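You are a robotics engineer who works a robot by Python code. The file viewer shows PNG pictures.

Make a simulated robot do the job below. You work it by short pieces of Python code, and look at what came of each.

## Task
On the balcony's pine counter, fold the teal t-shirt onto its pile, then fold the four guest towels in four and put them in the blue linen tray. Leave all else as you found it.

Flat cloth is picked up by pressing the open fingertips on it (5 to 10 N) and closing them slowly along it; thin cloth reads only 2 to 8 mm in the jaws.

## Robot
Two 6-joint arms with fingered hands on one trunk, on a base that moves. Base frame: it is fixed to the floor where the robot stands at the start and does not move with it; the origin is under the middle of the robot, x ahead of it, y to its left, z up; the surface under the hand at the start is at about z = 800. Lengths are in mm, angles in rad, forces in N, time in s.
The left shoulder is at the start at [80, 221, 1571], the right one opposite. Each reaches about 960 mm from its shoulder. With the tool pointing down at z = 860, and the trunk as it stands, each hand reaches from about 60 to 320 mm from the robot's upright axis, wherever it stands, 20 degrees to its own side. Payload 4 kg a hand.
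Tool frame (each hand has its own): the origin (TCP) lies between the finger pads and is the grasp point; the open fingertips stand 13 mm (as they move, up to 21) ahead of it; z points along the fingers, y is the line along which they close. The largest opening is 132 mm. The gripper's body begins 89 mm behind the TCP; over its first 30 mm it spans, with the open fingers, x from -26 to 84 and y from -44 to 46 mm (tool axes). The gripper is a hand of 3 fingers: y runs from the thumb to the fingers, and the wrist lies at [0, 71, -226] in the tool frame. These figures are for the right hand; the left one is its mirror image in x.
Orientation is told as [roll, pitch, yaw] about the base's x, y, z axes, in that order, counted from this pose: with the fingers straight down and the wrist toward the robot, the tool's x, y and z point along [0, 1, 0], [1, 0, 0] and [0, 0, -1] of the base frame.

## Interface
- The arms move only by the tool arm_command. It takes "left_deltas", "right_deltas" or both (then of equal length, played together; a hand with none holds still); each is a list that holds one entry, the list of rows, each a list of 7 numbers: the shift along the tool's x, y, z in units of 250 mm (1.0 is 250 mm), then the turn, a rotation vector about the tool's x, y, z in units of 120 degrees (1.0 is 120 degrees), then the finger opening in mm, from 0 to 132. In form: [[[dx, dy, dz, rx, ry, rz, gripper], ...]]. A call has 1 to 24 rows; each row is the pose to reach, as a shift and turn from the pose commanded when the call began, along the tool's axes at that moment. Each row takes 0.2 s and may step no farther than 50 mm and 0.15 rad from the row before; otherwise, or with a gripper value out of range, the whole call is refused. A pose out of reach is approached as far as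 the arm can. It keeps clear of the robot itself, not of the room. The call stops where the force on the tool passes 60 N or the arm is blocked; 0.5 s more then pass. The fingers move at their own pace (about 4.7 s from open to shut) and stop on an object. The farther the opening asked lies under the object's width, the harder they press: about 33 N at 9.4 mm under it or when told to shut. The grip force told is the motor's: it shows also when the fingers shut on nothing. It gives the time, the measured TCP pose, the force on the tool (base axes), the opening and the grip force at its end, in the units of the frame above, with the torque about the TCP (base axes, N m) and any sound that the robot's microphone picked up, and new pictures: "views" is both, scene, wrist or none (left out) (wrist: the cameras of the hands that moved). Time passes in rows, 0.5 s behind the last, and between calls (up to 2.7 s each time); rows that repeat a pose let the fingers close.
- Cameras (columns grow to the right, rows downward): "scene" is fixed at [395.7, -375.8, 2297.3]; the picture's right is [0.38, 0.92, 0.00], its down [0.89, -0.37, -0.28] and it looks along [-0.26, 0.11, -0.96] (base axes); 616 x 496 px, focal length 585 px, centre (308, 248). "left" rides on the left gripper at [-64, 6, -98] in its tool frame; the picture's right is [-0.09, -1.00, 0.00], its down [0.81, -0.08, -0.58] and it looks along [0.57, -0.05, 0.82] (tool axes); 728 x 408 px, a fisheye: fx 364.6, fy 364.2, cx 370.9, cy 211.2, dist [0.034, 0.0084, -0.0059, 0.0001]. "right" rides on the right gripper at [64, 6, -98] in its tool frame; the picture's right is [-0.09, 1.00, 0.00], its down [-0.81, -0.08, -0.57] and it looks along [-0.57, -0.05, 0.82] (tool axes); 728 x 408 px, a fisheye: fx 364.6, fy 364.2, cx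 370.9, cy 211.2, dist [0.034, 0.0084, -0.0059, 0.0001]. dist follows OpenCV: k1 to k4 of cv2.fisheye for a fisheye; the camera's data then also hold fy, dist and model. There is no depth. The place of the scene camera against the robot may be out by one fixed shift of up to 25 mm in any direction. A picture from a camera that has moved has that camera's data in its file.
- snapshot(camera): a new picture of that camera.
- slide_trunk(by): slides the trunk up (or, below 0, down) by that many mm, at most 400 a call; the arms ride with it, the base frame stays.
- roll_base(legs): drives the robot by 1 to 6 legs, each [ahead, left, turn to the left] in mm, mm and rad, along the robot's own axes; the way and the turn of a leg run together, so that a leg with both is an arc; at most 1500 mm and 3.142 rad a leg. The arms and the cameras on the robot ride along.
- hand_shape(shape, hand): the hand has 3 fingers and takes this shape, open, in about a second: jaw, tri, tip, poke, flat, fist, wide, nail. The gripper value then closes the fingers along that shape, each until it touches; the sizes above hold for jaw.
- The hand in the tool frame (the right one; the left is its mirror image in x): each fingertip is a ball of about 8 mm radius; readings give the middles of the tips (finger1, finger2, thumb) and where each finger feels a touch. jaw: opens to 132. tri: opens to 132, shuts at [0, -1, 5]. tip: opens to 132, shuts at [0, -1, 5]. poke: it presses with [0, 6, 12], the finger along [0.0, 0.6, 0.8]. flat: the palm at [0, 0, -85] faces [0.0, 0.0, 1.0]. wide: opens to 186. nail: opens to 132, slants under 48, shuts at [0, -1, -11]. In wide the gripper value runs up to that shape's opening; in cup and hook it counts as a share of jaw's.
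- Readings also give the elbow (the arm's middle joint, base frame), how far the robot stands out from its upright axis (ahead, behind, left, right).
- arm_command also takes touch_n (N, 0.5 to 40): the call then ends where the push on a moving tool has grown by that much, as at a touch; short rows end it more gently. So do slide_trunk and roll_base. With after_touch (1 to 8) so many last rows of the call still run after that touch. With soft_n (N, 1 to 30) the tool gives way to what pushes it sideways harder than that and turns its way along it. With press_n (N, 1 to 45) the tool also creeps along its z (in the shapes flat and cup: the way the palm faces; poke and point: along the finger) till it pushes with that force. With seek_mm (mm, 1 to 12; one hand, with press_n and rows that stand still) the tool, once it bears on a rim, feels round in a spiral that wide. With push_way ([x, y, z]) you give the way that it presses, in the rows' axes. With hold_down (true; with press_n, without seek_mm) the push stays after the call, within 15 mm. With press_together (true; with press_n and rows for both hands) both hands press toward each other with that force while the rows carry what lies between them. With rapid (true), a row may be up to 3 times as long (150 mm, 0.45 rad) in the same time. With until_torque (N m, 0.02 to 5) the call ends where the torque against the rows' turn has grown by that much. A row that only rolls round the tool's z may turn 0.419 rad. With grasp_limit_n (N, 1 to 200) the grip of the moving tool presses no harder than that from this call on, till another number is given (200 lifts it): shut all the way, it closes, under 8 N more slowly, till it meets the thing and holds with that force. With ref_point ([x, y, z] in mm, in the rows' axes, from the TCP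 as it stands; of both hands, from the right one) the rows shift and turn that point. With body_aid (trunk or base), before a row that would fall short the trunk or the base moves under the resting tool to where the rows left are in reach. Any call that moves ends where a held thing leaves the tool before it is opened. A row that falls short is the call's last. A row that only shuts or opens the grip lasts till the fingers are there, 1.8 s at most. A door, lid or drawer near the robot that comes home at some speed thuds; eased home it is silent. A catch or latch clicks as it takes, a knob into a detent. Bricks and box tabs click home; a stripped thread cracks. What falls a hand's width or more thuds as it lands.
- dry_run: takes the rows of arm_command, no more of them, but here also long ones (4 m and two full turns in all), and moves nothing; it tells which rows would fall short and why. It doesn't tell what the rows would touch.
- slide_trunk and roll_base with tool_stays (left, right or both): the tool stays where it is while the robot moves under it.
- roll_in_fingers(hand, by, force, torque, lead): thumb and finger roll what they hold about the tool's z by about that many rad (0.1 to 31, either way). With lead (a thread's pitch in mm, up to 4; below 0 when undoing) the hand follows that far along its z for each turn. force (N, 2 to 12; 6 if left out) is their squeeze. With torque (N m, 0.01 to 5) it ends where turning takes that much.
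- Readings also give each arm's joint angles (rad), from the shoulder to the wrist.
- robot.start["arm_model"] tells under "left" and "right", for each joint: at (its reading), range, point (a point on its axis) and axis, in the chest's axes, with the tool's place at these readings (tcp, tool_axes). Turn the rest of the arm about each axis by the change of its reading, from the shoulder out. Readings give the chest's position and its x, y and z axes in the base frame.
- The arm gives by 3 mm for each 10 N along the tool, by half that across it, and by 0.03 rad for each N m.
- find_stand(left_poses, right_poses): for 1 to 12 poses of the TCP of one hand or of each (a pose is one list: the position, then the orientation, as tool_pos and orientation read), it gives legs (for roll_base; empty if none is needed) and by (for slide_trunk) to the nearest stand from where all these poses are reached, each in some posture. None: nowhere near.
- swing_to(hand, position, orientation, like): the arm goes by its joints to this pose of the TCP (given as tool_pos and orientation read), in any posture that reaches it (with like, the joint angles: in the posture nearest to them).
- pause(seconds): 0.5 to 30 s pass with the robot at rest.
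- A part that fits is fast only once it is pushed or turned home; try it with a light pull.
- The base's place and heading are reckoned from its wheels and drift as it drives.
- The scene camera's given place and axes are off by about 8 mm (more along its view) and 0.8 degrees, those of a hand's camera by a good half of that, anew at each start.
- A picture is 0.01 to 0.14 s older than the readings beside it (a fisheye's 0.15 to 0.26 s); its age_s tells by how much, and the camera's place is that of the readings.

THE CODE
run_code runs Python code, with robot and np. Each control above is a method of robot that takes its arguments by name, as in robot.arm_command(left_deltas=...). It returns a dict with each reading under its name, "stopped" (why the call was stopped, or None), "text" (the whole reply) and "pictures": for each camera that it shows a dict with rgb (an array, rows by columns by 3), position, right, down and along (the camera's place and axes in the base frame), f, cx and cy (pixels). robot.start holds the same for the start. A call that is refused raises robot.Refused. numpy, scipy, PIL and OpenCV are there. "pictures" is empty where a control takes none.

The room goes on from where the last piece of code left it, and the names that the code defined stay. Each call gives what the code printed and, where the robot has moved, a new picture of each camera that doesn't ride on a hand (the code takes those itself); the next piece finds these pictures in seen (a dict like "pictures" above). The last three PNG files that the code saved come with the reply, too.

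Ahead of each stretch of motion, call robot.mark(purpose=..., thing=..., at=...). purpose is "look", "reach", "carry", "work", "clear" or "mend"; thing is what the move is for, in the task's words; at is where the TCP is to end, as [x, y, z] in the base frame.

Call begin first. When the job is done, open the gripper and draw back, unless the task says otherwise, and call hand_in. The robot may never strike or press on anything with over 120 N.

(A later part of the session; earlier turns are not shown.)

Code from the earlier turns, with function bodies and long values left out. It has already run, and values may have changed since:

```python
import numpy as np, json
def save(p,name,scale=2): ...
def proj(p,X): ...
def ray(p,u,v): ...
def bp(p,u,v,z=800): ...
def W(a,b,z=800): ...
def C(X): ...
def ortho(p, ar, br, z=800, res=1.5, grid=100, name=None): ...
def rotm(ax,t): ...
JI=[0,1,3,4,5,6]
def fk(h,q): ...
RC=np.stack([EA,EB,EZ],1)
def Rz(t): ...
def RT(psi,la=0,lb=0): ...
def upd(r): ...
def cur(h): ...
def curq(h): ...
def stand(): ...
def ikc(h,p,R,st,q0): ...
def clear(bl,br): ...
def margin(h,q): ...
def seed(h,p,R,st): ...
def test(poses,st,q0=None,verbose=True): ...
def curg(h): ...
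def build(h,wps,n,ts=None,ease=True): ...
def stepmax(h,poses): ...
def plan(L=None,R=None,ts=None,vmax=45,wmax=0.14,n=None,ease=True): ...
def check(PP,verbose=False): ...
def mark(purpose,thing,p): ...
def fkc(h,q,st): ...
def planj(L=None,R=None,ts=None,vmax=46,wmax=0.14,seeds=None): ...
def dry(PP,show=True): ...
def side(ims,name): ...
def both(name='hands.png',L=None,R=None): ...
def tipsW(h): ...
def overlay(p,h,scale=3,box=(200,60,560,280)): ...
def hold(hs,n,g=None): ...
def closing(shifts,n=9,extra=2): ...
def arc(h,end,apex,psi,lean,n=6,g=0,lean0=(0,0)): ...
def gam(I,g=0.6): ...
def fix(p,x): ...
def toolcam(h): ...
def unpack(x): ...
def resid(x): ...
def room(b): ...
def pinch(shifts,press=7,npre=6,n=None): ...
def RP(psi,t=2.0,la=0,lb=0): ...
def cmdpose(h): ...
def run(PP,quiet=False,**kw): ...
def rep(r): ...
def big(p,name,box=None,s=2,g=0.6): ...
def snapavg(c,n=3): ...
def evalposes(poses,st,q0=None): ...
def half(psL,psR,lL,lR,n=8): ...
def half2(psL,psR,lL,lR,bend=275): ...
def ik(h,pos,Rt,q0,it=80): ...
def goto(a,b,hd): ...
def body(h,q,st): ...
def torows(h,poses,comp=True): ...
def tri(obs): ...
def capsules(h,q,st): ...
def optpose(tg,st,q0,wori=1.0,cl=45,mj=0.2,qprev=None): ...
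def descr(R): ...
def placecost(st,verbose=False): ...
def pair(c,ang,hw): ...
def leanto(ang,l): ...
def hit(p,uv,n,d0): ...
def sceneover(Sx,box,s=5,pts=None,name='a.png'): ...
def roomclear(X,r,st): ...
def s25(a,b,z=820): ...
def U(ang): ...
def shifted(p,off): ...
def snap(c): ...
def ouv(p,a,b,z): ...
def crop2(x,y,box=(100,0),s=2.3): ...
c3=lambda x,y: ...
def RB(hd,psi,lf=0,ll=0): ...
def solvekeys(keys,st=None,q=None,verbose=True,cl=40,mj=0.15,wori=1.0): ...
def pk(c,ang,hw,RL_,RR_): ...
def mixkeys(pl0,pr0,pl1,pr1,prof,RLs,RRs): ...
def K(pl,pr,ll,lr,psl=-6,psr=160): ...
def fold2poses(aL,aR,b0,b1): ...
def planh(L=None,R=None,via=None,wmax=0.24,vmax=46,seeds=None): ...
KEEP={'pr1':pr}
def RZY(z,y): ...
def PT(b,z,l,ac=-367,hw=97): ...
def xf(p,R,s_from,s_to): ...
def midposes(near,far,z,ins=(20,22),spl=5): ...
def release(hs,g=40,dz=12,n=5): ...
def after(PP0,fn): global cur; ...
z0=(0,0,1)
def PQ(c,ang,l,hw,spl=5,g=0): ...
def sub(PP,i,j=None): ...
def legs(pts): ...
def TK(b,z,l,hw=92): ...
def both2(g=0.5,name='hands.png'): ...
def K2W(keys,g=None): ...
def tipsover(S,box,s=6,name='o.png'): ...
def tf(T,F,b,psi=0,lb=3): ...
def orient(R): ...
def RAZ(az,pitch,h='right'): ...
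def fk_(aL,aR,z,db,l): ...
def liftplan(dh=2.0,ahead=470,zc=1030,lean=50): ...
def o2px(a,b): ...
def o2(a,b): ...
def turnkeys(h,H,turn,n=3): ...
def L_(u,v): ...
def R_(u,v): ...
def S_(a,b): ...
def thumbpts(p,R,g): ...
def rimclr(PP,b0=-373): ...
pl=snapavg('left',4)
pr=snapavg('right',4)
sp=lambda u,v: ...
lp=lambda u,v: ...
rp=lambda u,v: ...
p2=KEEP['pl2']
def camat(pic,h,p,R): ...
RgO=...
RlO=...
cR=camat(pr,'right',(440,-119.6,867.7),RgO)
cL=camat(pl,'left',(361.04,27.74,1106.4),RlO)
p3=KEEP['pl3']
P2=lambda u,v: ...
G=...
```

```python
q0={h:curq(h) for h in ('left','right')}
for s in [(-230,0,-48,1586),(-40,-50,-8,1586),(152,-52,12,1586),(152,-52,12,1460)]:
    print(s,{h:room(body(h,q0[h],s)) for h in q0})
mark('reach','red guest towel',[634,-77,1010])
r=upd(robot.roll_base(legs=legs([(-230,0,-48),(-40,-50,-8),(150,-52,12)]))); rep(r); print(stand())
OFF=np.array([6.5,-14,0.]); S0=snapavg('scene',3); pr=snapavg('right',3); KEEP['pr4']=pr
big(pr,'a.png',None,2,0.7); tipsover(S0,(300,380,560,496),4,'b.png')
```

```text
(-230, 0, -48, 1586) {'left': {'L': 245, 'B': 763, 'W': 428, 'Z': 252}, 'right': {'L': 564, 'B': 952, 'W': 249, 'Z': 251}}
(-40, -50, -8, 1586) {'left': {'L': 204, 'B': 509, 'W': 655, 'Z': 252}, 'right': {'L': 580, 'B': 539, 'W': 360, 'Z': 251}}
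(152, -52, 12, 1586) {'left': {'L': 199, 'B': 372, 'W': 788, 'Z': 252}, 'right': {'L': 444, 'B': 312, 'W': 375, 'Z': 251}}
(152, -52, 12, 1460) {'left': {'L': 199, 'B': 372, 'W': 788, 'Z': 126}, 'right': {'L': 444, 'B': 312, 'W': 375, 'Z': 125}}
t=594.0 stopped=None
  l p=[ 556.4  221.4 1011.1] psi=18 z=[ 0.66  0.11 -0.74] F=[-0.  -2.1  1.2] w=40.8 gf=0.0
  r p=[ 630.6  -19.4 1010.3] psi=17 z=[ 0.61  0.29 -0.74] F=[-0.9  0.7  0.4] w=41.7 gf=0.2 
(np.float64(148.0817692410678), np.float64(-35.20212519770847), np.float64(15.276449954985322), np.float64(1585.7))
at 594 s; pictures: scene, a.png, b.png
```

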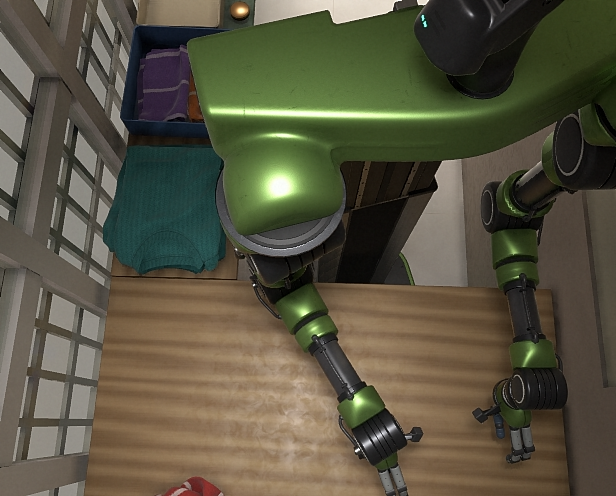

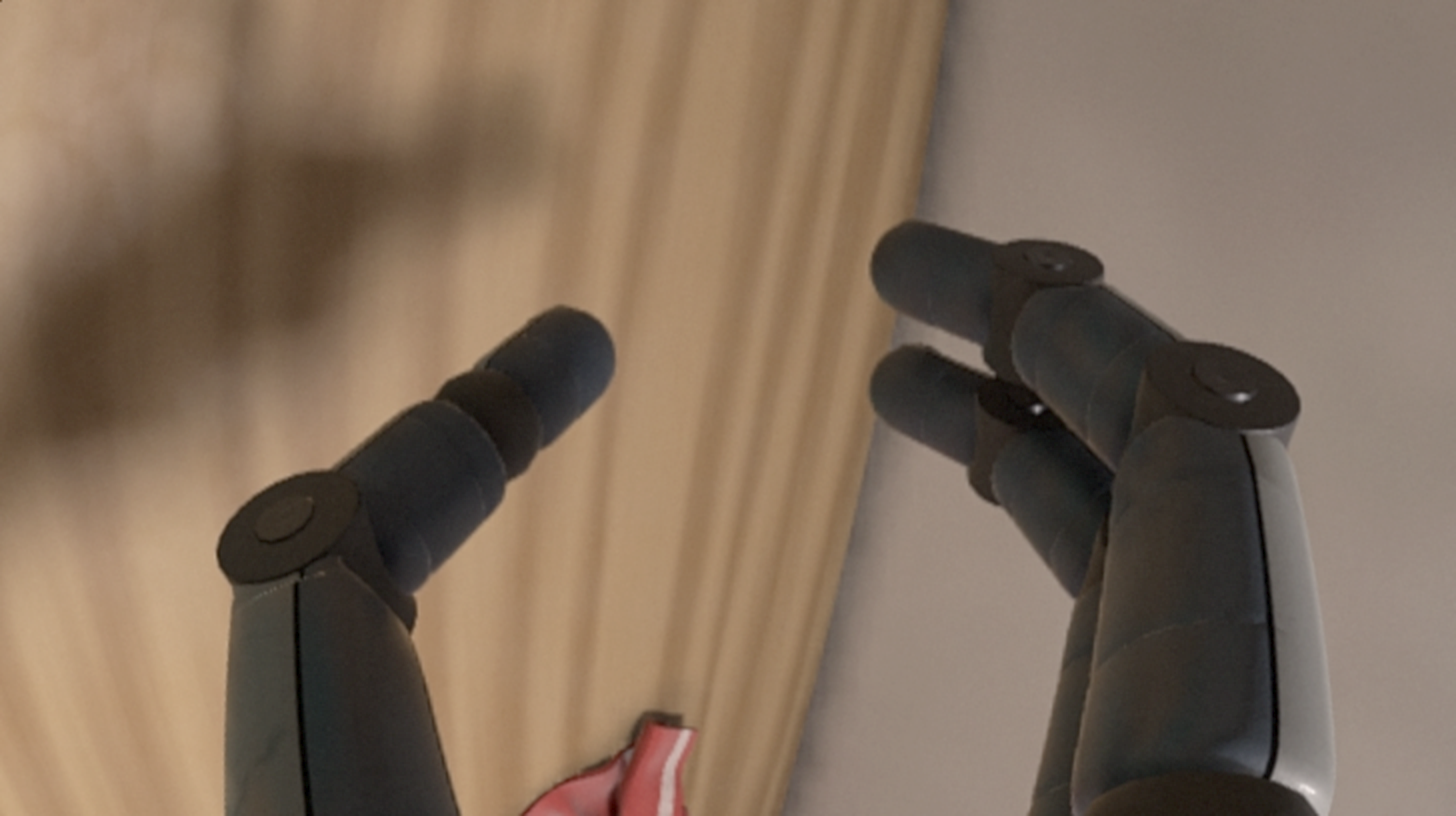

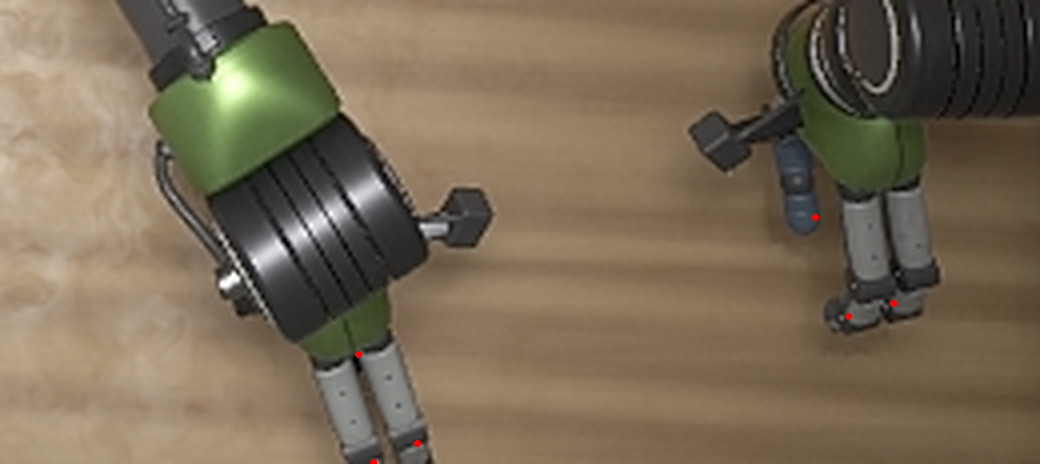

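```python
OFF=np.array([6.5,-8,0.])
print('wall',[hit(pr,uv,z0,800).tolist() for uv in ((473,10),(440,200),(395,400))])
print('corner',[hit(pr,(698/2,730/2),z0,z).tolist() for z in (805,815)],'bend',[hit(pr,(648/2,724/2),z0,z).tolist() for z in (805,815)])
big(pr,'a.png',(270,330,380,408),10,0.7)
st=stand()
for zt in (1586,1460):
  for nm,p,R in [('hi',(790,-300,1000),RP(-105,35)),('hov',(795,-300,875),RP(-105,35)),('g-90',(815,-380,825),RP(-90,38)),('g-135',(812,-385,825),RP(-135,35)),('g180',(812,-385,825),RP(180,25)),('g0',(805,-385,815),RP(0,12))]:
    print(zt,nm,end=' '); test([{'right':(np.array(p,float),R)}],(st[0],st[1],st[2],zt))
```

```text
wall [[977.0, 145.0, 800.0], [976.0, -129.0, 800.0], [980.0, -542.0, 800.0]]
corner [[836.0, -366.0, 805.0], [826.0, -353.0, 815.0]] bend [[788.0, -337.0, 805.0], [780.0, -325.0, 815.0]]
1586 hi r [ 790 -300 1000] e=0 q=[ 0.3  0.4  1.2  0.1 -1.6  1.8] m=0.44 {'L': 608, 'B': 84, 'W': 365, 'Z': 251}
1586 hov r [ 795 -300  875] e=0 q=[ 0.3  0.7  0.3  0.1 -1.   1.8] m=0.30 {'L': 608, 'B': 79, 'W': 365, 'Z': 126}
1586 g-90 r [ 815 -380  825] e=32 q=[ 0.4  0.6  0.4  0.1 -0.9  1.4] m=0.37 {'L': 608, 'B': 100, 'W': 290, 'Z': 95}
1586 g-135 r [ 812 -385  825] e=56 q=[ 0.5  0.6  0.4  0.2 -0.8  2. ] m=0.37 {'L': 608, 'B': 103, 'W': 290, 'Z': 115}
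1586 g180 r [ 812 -385  825] e=48 q=[ 0.5  0.6  0.4  0.1 -0.6  2.8] m=0.23 {'L': 608, 'B': 102, 'W': 240, 'Z': 120}
1586 g0 r [ 805 -385  815] e=45 q=[ 0.5  0.6  0.4 -0.1 -1.3 -0.2] m=0.37 {'L': 608, 'B': 142, 'W': 273, 'Z': 109}
1460 hi r [ 790 -300 1000] e=0 q=[ 0.3  0.4  1.5  0.1 -1.9  1.9] m=0.09 {'L': 608, 'B': 84, 'W': 365, 'Z': 251}
1460 hov r [ 795 -300  875] e=0 q=[ 0.3  0.4  1.2  0.1 -1.6  1.8] m=0.44 {'L': 608, 'B': 79, 'W': 365, 'Z': 126}
1460 g-90 r [ 815 -380  825] e=0 q=[ 0.4  0.5  0.9  0.  -1.4  1.4] m=0.61 {'L': 608, 'B': 71, 'W': 288, 'Z': 73}
1460 g-135 r [ 812 -385  825] e=0 q=[ 0.4  0.8  0.4  0.1 -1.1  2.1] m=0.34 {'L': 608, 'B': 52, 'W': 284, 'Z': 76}
1460 g180 r [ 812 -385  825] e=0 q=[ 0.5  0.7  0.6  0.1 -1.   2.8] m=0.17 {'L': 608, 'B': 62, 'W': 229, 'Z': 86}
1460 g0 r [ 805 -385  815] e=0 q=[ 0.5  0.6  0.7 -0.1 -1.8 -0.3] m=0.22 {'L': 608, 'B': 87, 'W': 257, 'Z': 85}
at 594 s; pictures: a.png
```

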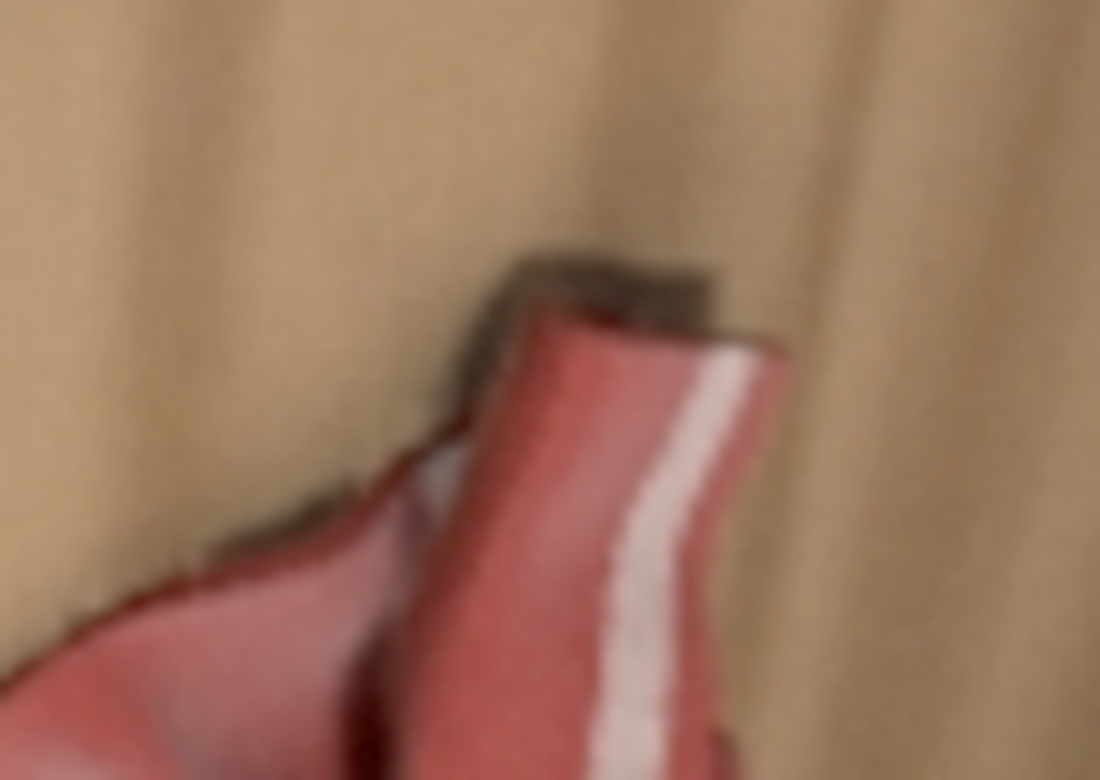

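```python
Rh=RP(-112,35); hi=np.array([803,-310,1000.])
PP=planh(R=[(hi,Rh,34)],wmax=0.14,vmax=40)
w=check(PP); print([(x[0].round().tolist(),descr(x[1])) for x in PP['right']][::3])
if w['e']<2 and w['clr']>25 and w['B']>30 and dry(PP,False):
    mark('reach','red guest towel',hi-[0,0,125]); run(PP,quiet=True)
    prA=snapavg('right',2)
    r=upd(robot.slide_trunk(by=-125)); rep(r); print(stand())
    prB=snapavg('right',3); big(prA,'a.png',None,2,0.7); big(prB,'b.png',None,2,0.7)
```

```text
rows 22 {'e': 0.28, 'clr': 104.01, 'm': 0.32, 'L': 167.0, 'B': 67.0, 'W': 356.0, 'Z': 251.0, 'dq': 0.1} {'right': array([ 0.3,  0.5,  1.1,  0.1, -1.5,  1.9])}
[([636.0, -28.0, 1010.0], (15, -40, -15)), ([653.0, -58.0, 1009.0], (1, -41, -5)), ([677.0, -97.0, 1008.0], (-18, -39, 7)), ([706.0, -147.0, 1006.0], (-40, -32, 21)), ([738.0, -200.0, 1004.0], (-62, -20, 31)), ([765.0, -247.0, 1002.0], (-83, -7, 35)), ([787.0, -283.0, 1001.0], (-99, 4, 35)), ([803.0, -310.0, 1000.0], (-112, 13, 32))]
t=601.2 stopped=None
  l p=[557.4 221.1 886.2] psi=18 z=[ 0.66  0.11 -0.74] F=[-0.5 -2.1  1.4] w=40.8 gf=0.1
  r p=[ 803.8 -309.9  874.8] psi=-112 z=[-0.22 -0.53 -0.82] F=[-0.3 -0.3  0.6] w=33.0 gf=0.1 
(np.float64(149.78730220086953), np.float64(-35.09649696743808), np.float64(15.276449954985322), np.float64(1460.8))
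at 601 s; pictures: scene, a.png, b.png
```

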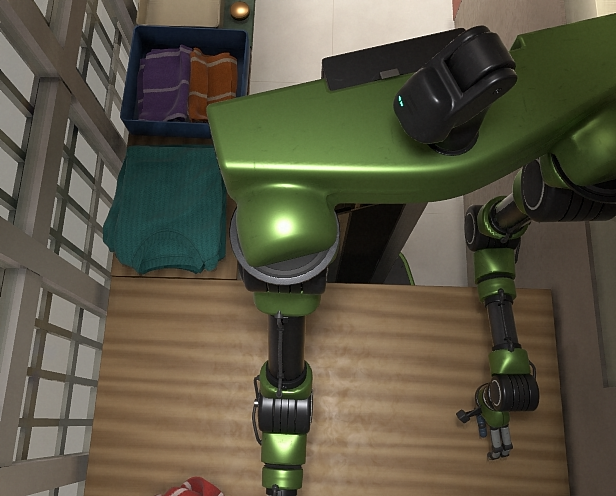

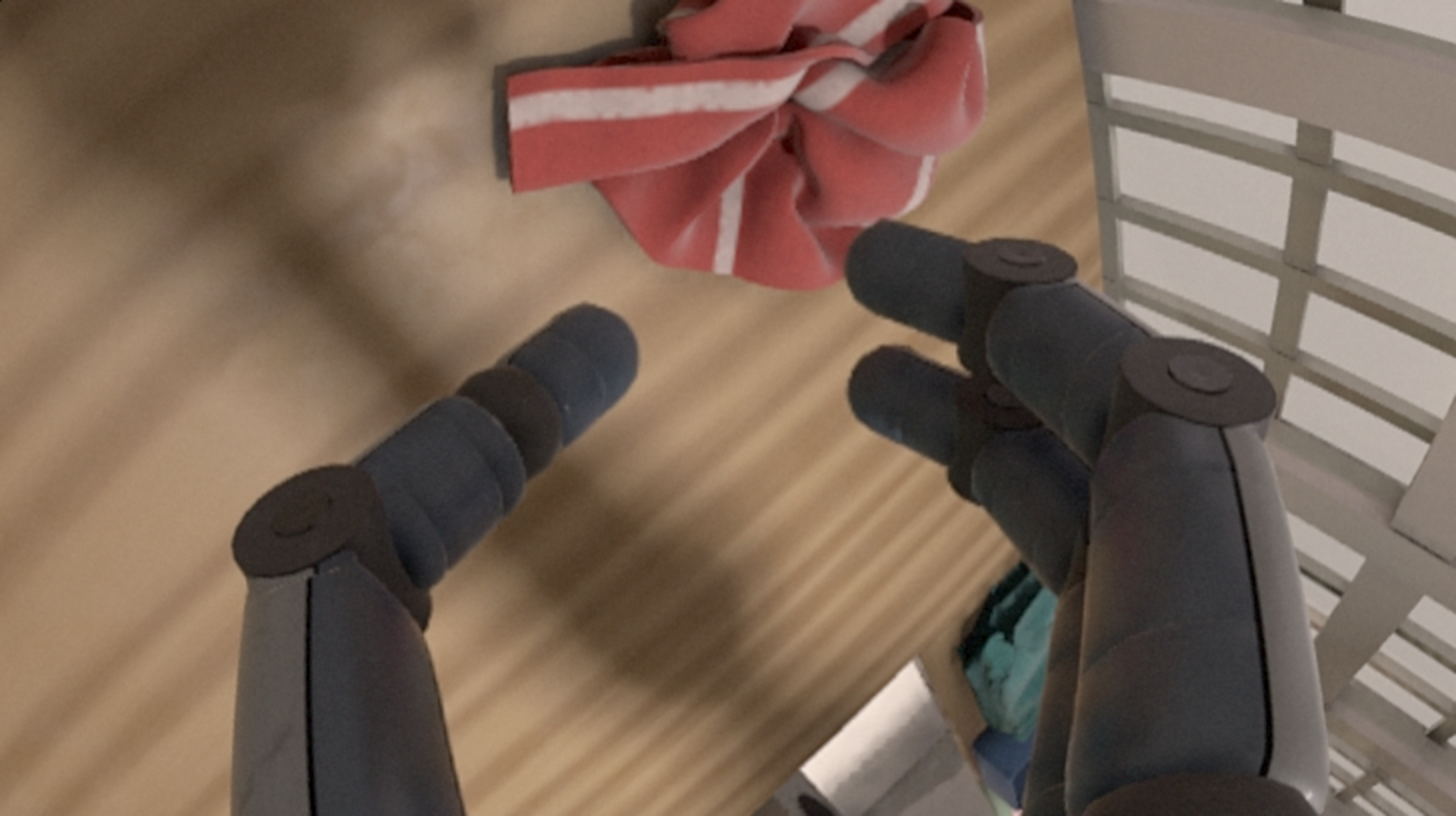

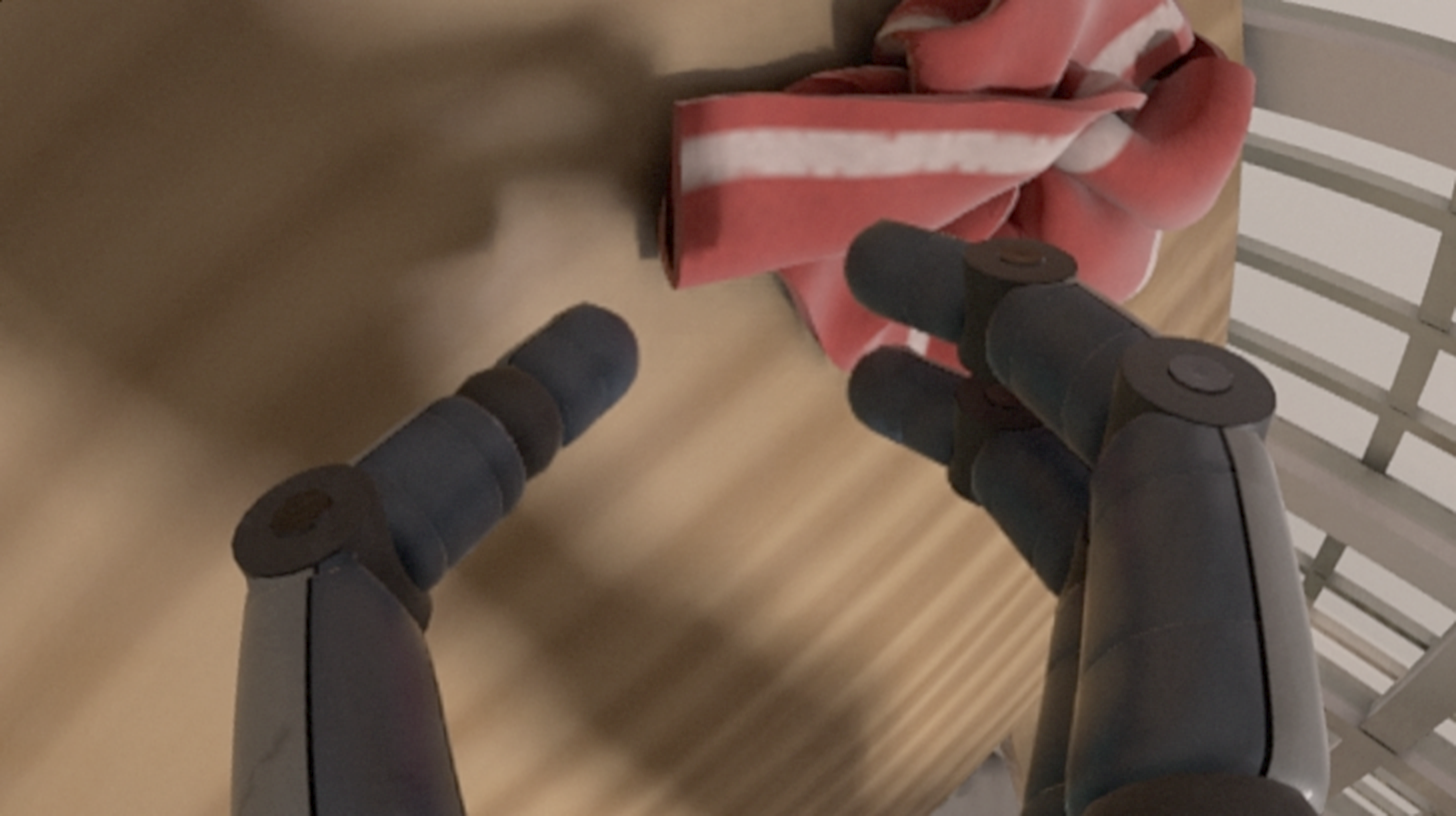

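```python
p4=KEEP['pr4']; A_=lambda u,v:(prA,(u/2,v/2)); B_=lambda u,v:(prB,(u/2,v/2)); D_=lambda u,v:(p4,(270+u/10,330+v/10))
print('corner',tri([A_(509,77),B_(676,102)]),tri([A_(509,77),B_(676,102),D_(795,352)]))
print('stripe end',tri([A_(510,114),B_(680,168)]),tri([A_(510,114),B_(680,168),D_(730,347)]))
print('bend',tri([A_(514,194),B_(676,290)]),tri([A_(514,194),B_(676,290),D_(548,312)]))
print('under edge emerges',tri([A_(594,183),B_(778,274)]))
print('under bump',tri([A_(596,64),B_(788,90)]))
print('short edge far',tri([A_(865,60),B_(1145,100)]))
print('shadow corner',hit(prA,(495/2,65/2),z0,800),hit(p4,(270+71.2,330+27.2),z0,800))
big(prB,'a.png',(310,25,470,165),8,0.5); big(prA,'b.png',(235,10,375,110),9,0.5)
```

```text
corner (array([ 820.4, -346.2,  812.7]), [0.5, 0.5]) (array([ 821.7, -344.9,  819. ]), [0.4, 1.8, 2.0])
stripe end (array([ 810.2, -336.7,  820.4]), [1.0, 1.0]) (array([ 809.2, -337.7,  819.5]), [1.3, 1.4, 1.8])
bend (array([ 783.8, -321.5,  818.2]), [0.6, 0.6]) (array([ 781.3, -322.8,  814.2]), [1.2, 0.8, 1.2])
under edge emerges (array([ 764.1, -350.6,  813.5]), [1.6, 1.6])
under bump (array([ 801.9, -381.2,  803.6]), [0.9, 0.9])
short edge far (array([ 759.6, -466.2,  858.7]), [1.3, 1.3])
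shadow corner [ 825. -348.  800.] [ 823. -349.  800.]
at 601 s; pictures: a.png, b.png
```

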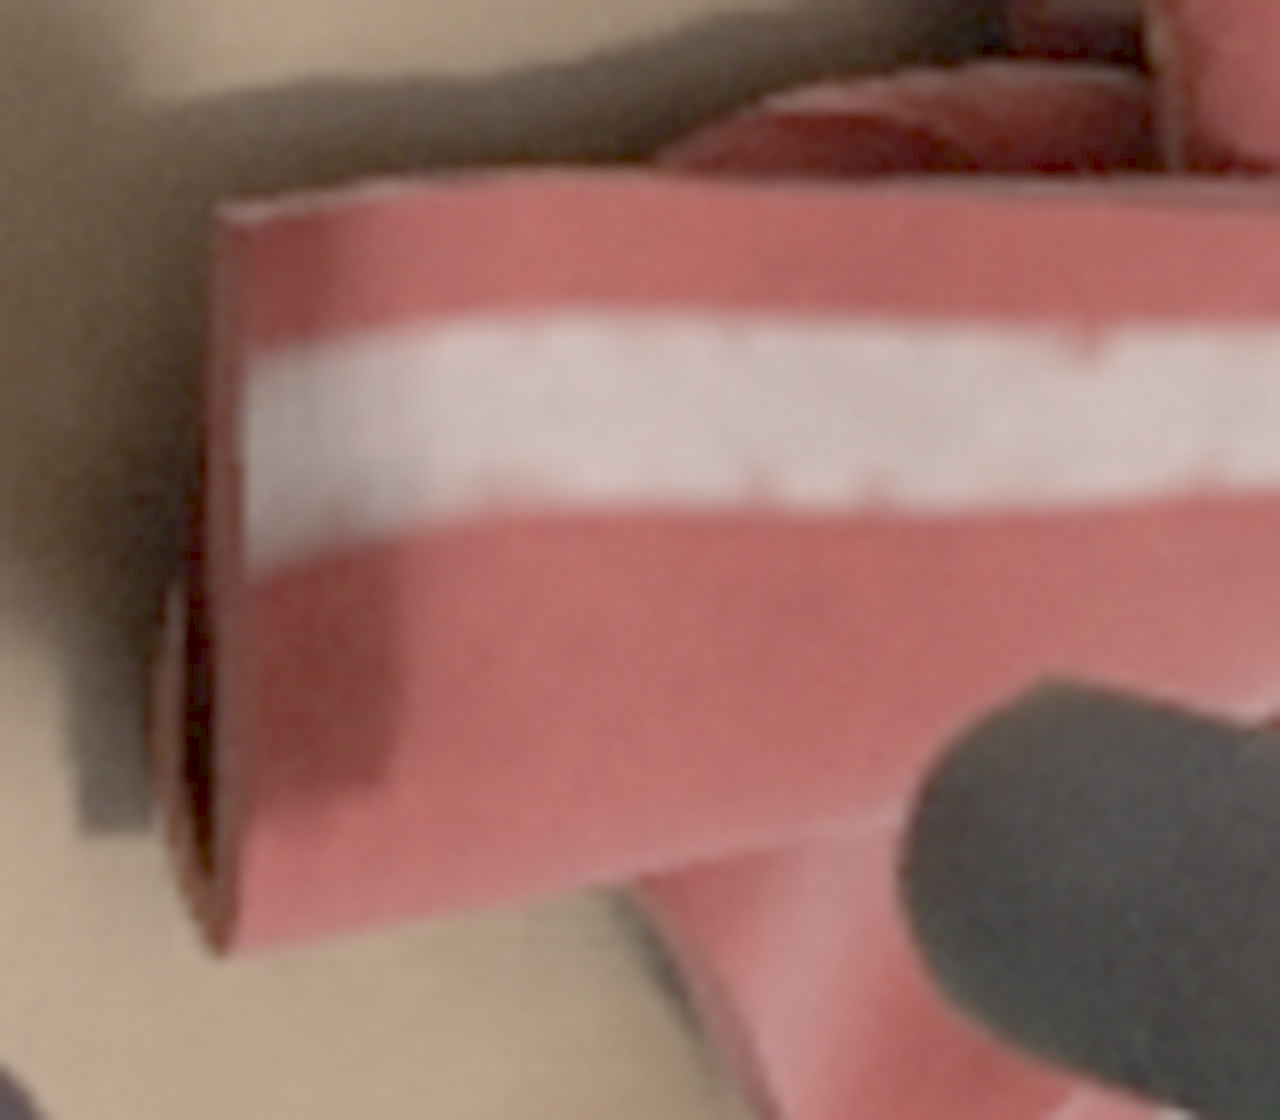

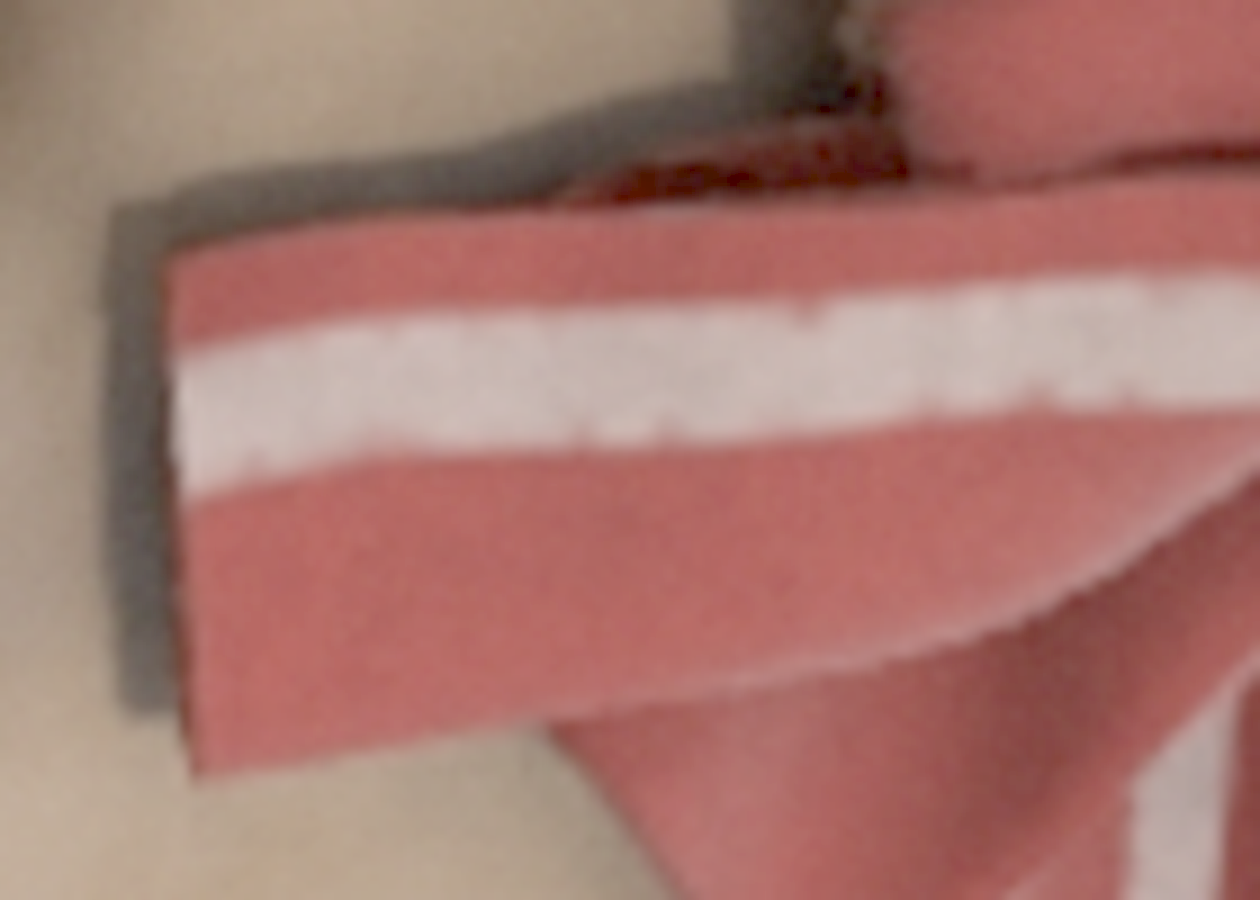

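```python
Bz=lambda u,v:(prB,(310+u/8,25+v/8)); Az=lambda u,v:(prA,(235+u/9,10+v/9))
for nm,b_,a_ in [('corner',(222,212),(170,262)),('stripe out',(245,372),(183,358)),('stripe in',(245,580),(188,503)),('bend',(220,955),(197,778)),('notch1',(760,490),(585,435)),('notch2',(878,490),(668,432)),('notch3',(1085,345),(808,315)),('notch4',(1215,478),(932,408)),('rim start',(660,165),(552,202)),('rim mid',(770,100),(660,158)),('rim top',(1020,65),(820,120)),('lobe corner',(1180,160),(908,165))]:
    X,e=tri([Bz(*b_),Az(*a_)]); d=X-np.array([821,-345,0]); print(nm,X,e,'e1 %.0f e2 %.0f'%(d[0]*np.cos(np.radians(150))+d[1]*np.sin(np.radians(150)),d[0]*np.cos(np.radians(-120))+d[1]*np.sin(np.radians(-120))))
big(prB,'a.png',(370,0,580,90),7,0.45); big(prA,'b.png',(280,0,450,70),8,0.45)
```

```text
corner [ 820.7 -345.3  813.9] [0.3, 0.3] e1 0 e2 0
stripe out [ 814.1 -340.4  818.6] [0.8, 0.8] e1 8 e2 -1
stripe in [ 804.4 -333.7  820.4] [0.8, 0.8] e1 20 e2 -1
bend [ 784.  -321.6  817.8] [0.7, 0.7] e1 44 e2 -2
notch1 [ 789.4 -364.8  823.8] [0.5, 0.5] e1 17 e2 33
notch2 [ 786.8 -370.   828.2] [0.4, 0.4] e1 17 e2 39
notch3 [ 790.6 -383.4  835.3] [0.4, 0.4] e1 7 e2 48
notch4 [ 778.1 -388.2  837.9] [0.4, 0.4] e1 16 e2 59
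rim start [ 802.7 -379.3  805. ] [0.9, 0.9] e1 -1 e2 39
rim mid [ 799.4 -392.4  800.3] [0.5, 0.5] e1 -5 e2 52
rim top [ 798.7 -401.3  816.4] [0.3, 0.3] e1 -9 e2 60
lobe corner [ 794.7 -399.6  830.9] [0.9, 0.9] e1 -5 e2 60
at 601 s; pictures: a.png, b.png
```

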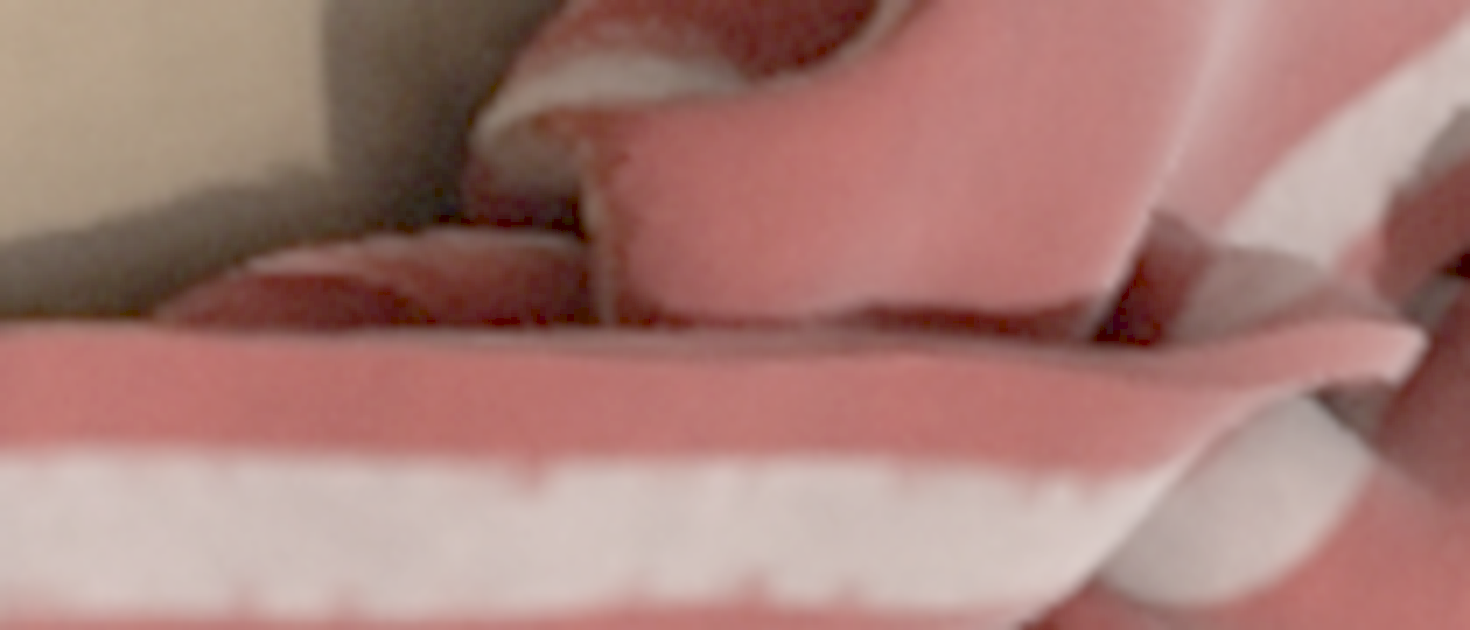

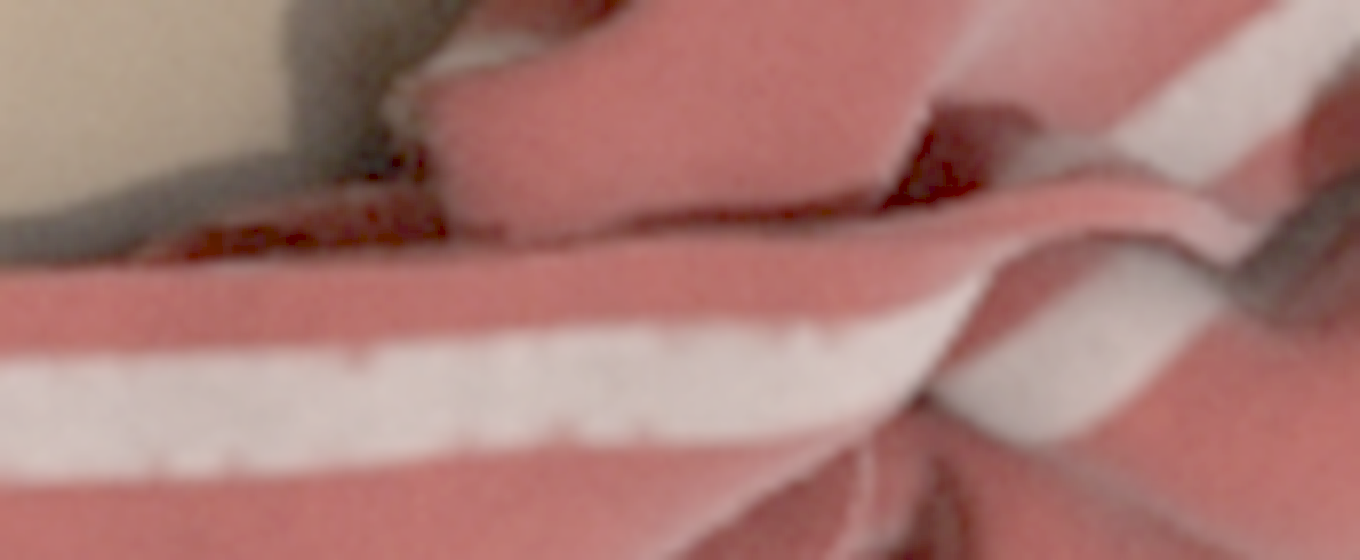

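```python
e1=np.array([np.cos(np.radians(150)),np.sin(np.radians(150)),0]); e2=np.array([np.cos(np.radians(-120)),np.sin(np.radians(-120)),0]); c0_=np.array([821,-345,0.])
def FL(a,b,z): return c0_+a*e1+b*e2+[0,0,z]
def toFL(X): d=np.array(X)-c0_; return (round(d@e1),round(d@e2),round(X[2]))
for nm,b_,a_ in [('lobe tip',(472,135),(388,100)),('lobe notch',(585,150),(430,160)),('lobe stripe',(745,85),(540,48))]:
    X,e=tri([(prB,(370+b_[0]/7,b_[1]/7)),(prA,(280+a_[0]/8,a_[1]/8))]); print(nm,X,e,toFL(X))
def RG(psi,l,tilt):
    R=RP(psi,l); return rotm(-e1,np.radians(tilt))@R
for tl in (10,-10): print(tl,RG(-182,40,tl)[:,0].round(2))
def TCP(T,R,g): return np.array(T)+(g/2+8.6)*R[:,1]-4*R[:,2]
st=stand()
for zt in (1461,1430,1400):
  for psi,l in ((-180,35),(-180,42),(-172,42),(-186,38)):
    R=RG(psi,l,10); print(zt,psi,l,end=' '); 
    q=curq('right'); s=(st[0],st[1],st[2],zt)
    for f in np.linspace(0.2,1,5): q,e=ikc('right',TCP(FL(-14,43,840),R,38),RG(-112+(psi+112)*f,l,10*f),s,q)
    print(evalposes([{'right':(TCP(FL(*t),R,38),R)} for t in ((-14,43,840),(-14,43,819),(13,43,819))],s,{'right':q}),q[JI].round(2))
```

```text
lobe tip [ 802.9 -410.3  809.8] [1.0, 1.0] (-17, 66, 810)
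lobe notch [ 802.3 -405.   826.1] [1.9, 1.9] (-14, 61, 826)
lobe stripe [ 806.1 -415.4  834.7] [0.6, 0.6] (-22, 68, 835)
10 [-0.03 -0.99 -0.15]
-10 [-0.03 -0.99  0.15]
1461 -180 35 {'e': 0.12, 'm': 0.24, 'clr': 1000000000.0, 'L': 608.0, 'B': 73.0, 'W': 209.0, 'Z': 92.0} [ 0.61  0.68  0.68  0.21 -1.25  2.75]
1461 -180 42 {'e': 77.23, 'm': 0.17, 'clr': 1000000000.0, 'L': 608.0, 'B': 40.0, 'W': 206.0, 'Z': 86.0} [ 0.59  0.86  0.32  0.17 -1.18  2.75]
1461 -172 42 {'e': 43.05, 'm': 0.17, 'clr': 1000000000.0, 'L': 608.0, 'B': 42.0, 'W': 215.0, 'Z': 88.0} [ 0.58  0.93  0.2   0.17 -1.11  2.61]
1461 -186 38 {'e': 3.48, 'm': 0.15, 'clr': 1000000000.0, 'L': 608.0, 'B': 32.0, 'W': 191.0, 'Z': 89.0} [ 0.61  0.79  0.47  0.19 -1.2   2.84]
1430 -180 35 {'e': 0.02, 'm': 0.22, 'clr': 1000000000.0, 'L': 608.0, 'B': 73.0, 'W': 209.0, 'Z': 92.0} [ 0.61  0.64  0.84  0.2  -1.38  2.78]
1430 -180 42 {'e': 27.21, 'm': 0.17, 'clr': 1000000000.0, 'L': 608.0, 'B': 43.0, 'W': 210.0, 'Z': 87.0} [ 0.59  0.81  0.52  0.16 -1.33  2.77]
1430 -172 42 {'e': 0.17, 'm': 0.33, 'clr': 1000000000.0, 'L': 608.0, 'B': 44.0, 'W': 217.0, 'Z': 88.0} [ 0.58  0.77  0.59  0.16 -1.37  2.66]
1430 -186 38 {'e': 0.06, 'm': 0.12, 'clr': 1000000000.0, 'L': 608.0, 'B': 60.0, 'W': 205.0, 'Z': 89.0} [ 0.61  0.71  0.71  0.18 -1.36  2.87]
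1400 -180 35 {'e': 0.04, 'm': 0.2, 'clr': 1000000000.0, 'L': 608.0, 'B': 73.0, 'W': 209.0, 'Z': 92.0} [ 0.61  0.63  0.96  0.2  -1.48  2.8 ]
1400 -180 42 {'e': 0.29, 'm': 0.19, 'clr': 1000000000.0, 'L': 608.0, 'B': 43.0, 'W': 210.0, 'Z': 86.0} [ 0.59  0.75  0.71  0.16 -1.47  2.8 ]
1400 -172 42 {'e': 0.1, 'm': 0.31, 'clr': 1000000000.0, 'L': 608.0, 'B': 44.0, 'W': 217.0, 'Z': 88.0} [ 0.58  0.73  0.76  0.16 -1.49  2.68]
1400 -186 38 {'e': 0.01, 'm': 0.1, 'clr': 1000000000.0, 'L': 608.0, 'B': 60.0, 'W': 205.0, 'Z': 89.0} [ 0.61  0.68  0.85  0.18 -1.47  2.89]
at 601 s; pictures: none, as the robot has not moved
```

```python
Rg=RG(-180,35,-8); print(descr(Rg))
t0=TCP(FL(-17,41,826),Rg,38); print(t0)
p,R=cur('right')
PP=plan(R=[((795,-352,880),RG(-155,35,-5),38),(t0,Rg,38)],ts=np.array([6,10.]),wmax=0.14,vmax=25)
w=check(PP,True)
if w['e']<2 and w['B']>30 and dry(PP,False):
    mark('reach','red guest towel',t0); r=run(PP); print(r['right_fingertips'],r['right_joint angles'])
    prC=snapavg('right',3); big(prC,'a.png',None,2,0.6)
```

```text
(178, 39, 6)
[ 796.28717784 -386.61848     846.33496813]
0 right [ 802. -313.  876.] 0 [ 0.3   0.49  1.05  0.07 -1.51  1.99]
1 right [ 801. -317.  877.] 0 [ 0.31  0.51  1.03  0.06 -1.5   2.06]
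2 right [ 799. -322.  878.] 0 [ 0.32  0.53  1.    0.04 -1.49  2.14]
3 right [ 798. -329.  879.] 0 [ 0.34  0.55  0.96  0.03 -1.47  2.24]
4 right [ 796. -336.  880.] 0 [ 0.36  0.58  0.9   0.01 -1.45  2.35]
5 right [ 795. -344.  880.] 0 [ 0.38  0.62  0.84 -0.02 -1.42  2.47]
6 right [ 795. -353.  880.] 0 [ 0.4   0.66  0.77 -0.04 -1.39  2.59]
7 right [ 795. -361.  876.] 0 [ 0.42  0.7   0.69 -0.06 -1.34  2.68]
8 right [ 795. -369.  869.] 0 [ 0.44  0.74  0.57 -0.08 -1.28  2.77]
9 right [ 795. -376.  861.] 0 [ 0.46  0.81  0.42 -0.1  -1.19  2.85]
10 right [ 796. -381.  853.] 2 [ 0.47  0.95  0.2  -0.12 -1.02  2.93]
11 right [ 796. -387.  846.] 8 [ 0.49  0.81  0.4  -0.12 -1.14  2.96]
rows 12 {'e': 7.62, 'clr': 331.7, 'm': 0.04, 'L': 168.0, 'B': 20.0, 'W': 240.0, 'Z': 98.0, 'dq': 0.22} {'right': array([ 0.5,  0.8,  0.4, -0.1, -1.1,  3. ])}
at 601 s; pictures: none, as the robot has not moved
```

```python
Rg=RP(-178,34); print(descr(Rg))
t0=TCP(FL(-15,41,826),Rg,40); print(t0)
PP=plan(R=[((793,-352,880),RP(-153,34),40),(t0,Rg,40)],ts=np.array([6,10.]),wmax=0.14,vmax=25)
w=check(after(PP,lambda:plan(R=[(TCP(FL(-12,43,819),Rg,40),Rg,40),(TCP(FL(13,43,819),Rg,40),Rg,40)],vmax=10)),True)
if w['e']<1 and w['B']>30 and w['m']>0.1 and dry(PP,False):
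    mark('reach','red guest towel',t0); r=run(PP); print(r['right_fingertips'],r['right_joint angles'])
    prC=snapavg('right',3); big(prC,'a.png',None,2,0.6)
```

```text
(-178, 34, 1)
[ 792.0297593  -388.75646298  845.30906733]
0 right [ 802. -313.  876.] 0 [ 0.31  0.49  1.06  0.08 -1.52  1.98]
1 right [ 801. -317.  877.] 0 [ 0.32  0.5   1.04  0.08 -1.51  2.04]
2 right [ 799. -322.  878.] 0 [ 0.33  0.51  1.03  0.08 -1.5   2.12]
3 right [ 797. -328.  879.] 0 [ 0.35  0.53  1.    0.07 -1.48  2.2 ]
4 right [ 795. -336.  880.] 0 [ 0.38  0.55  0.98  0.07 -1.46  2.3 ]
5 right [ 794. -344.  880.] 0 [ 0.41  0.57  0.94  0.07 -1.44  2.41]
6 right [ 793. -353.  880.] 0 [ 0.43  0.59  0.91  0.06 -1.41  2.51]
7 right [ 793. -362.  876.] 0 [ 0.46  0.62  0.85  0.05 -1.38  2.59]
8 right [ 792. -370.  868.] 0 [ 0.48  0.65  0.78  0.05 -1.33  2.67]
9 right [ 792. -377.  860.] 0 [ 0.5   0.68  0.69  0.04 -1.28  2.73]
10 right [ 792. -383.  852.] 0 [ 0.52  0.71  0.61  0.04 -1.22  2.78]
11 right [ 792. -389.  845.] 0 [ 0.54  0.75  0.51  0.03 -1.16  2.82]
12 right [ 792. -389.  843.] 0 [ 0.54  0.76  0.49  0.03 -1.15  2.82]
13 right [ 791. -389.  840.] 0 [ 0.54  0.76  0.47  0.03 -1.14  2.82]
14 right [ 788. -389.  838.] 0 [ 0.54  0.75  0.49  0.03 -1.14  2.82]
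15 right [ 782. -386.  838.] 0 [ 0.54  0.7   0.59  0.03 -1.19  2.83]
16 right [ 774. -381.  838.] 0 [ 0.53  0.64  0.69  0.03 -1.23  2.83]
17 right [ 767. -376.  838.] 0 [ 0.53  0.6   0.76  0.03 -1.27  2.84]
rows 18 {'e': 0.26, 'clr': 331.7, 'm': 0.16, 'L': 168.0, 'B': 55.0, 'W': 227.0, 'Z': 91.0, 'dq': 0.1} {'right': array([ 0.5,  0.6,  0.8,  0. , -1.3,  2.8])}
t=604.0 stopped=None
  l p=[557.7 220.8 885.9] psi=18 z=[ 0.66  0.11 -0.74] F=[-0.6 -2.   1.9] w=40.8 gf=0.0
  r p=[ 792.4 -389.2  844.5] psi=-177 z=[-0.56 -0.02 -0.83] F=[-1.   0.6 -0.1] w=38.4 gf=0.0 
[[12.4, 28.6, 6.6], [-11.8, 28.4, 5.8], [-0.4, -28.6, 3.4]] [0.545, 0.742, 0.0, 0.527, 0.042, -1.173, 2.813]
at 604 s; pictures: scene, a.png
```

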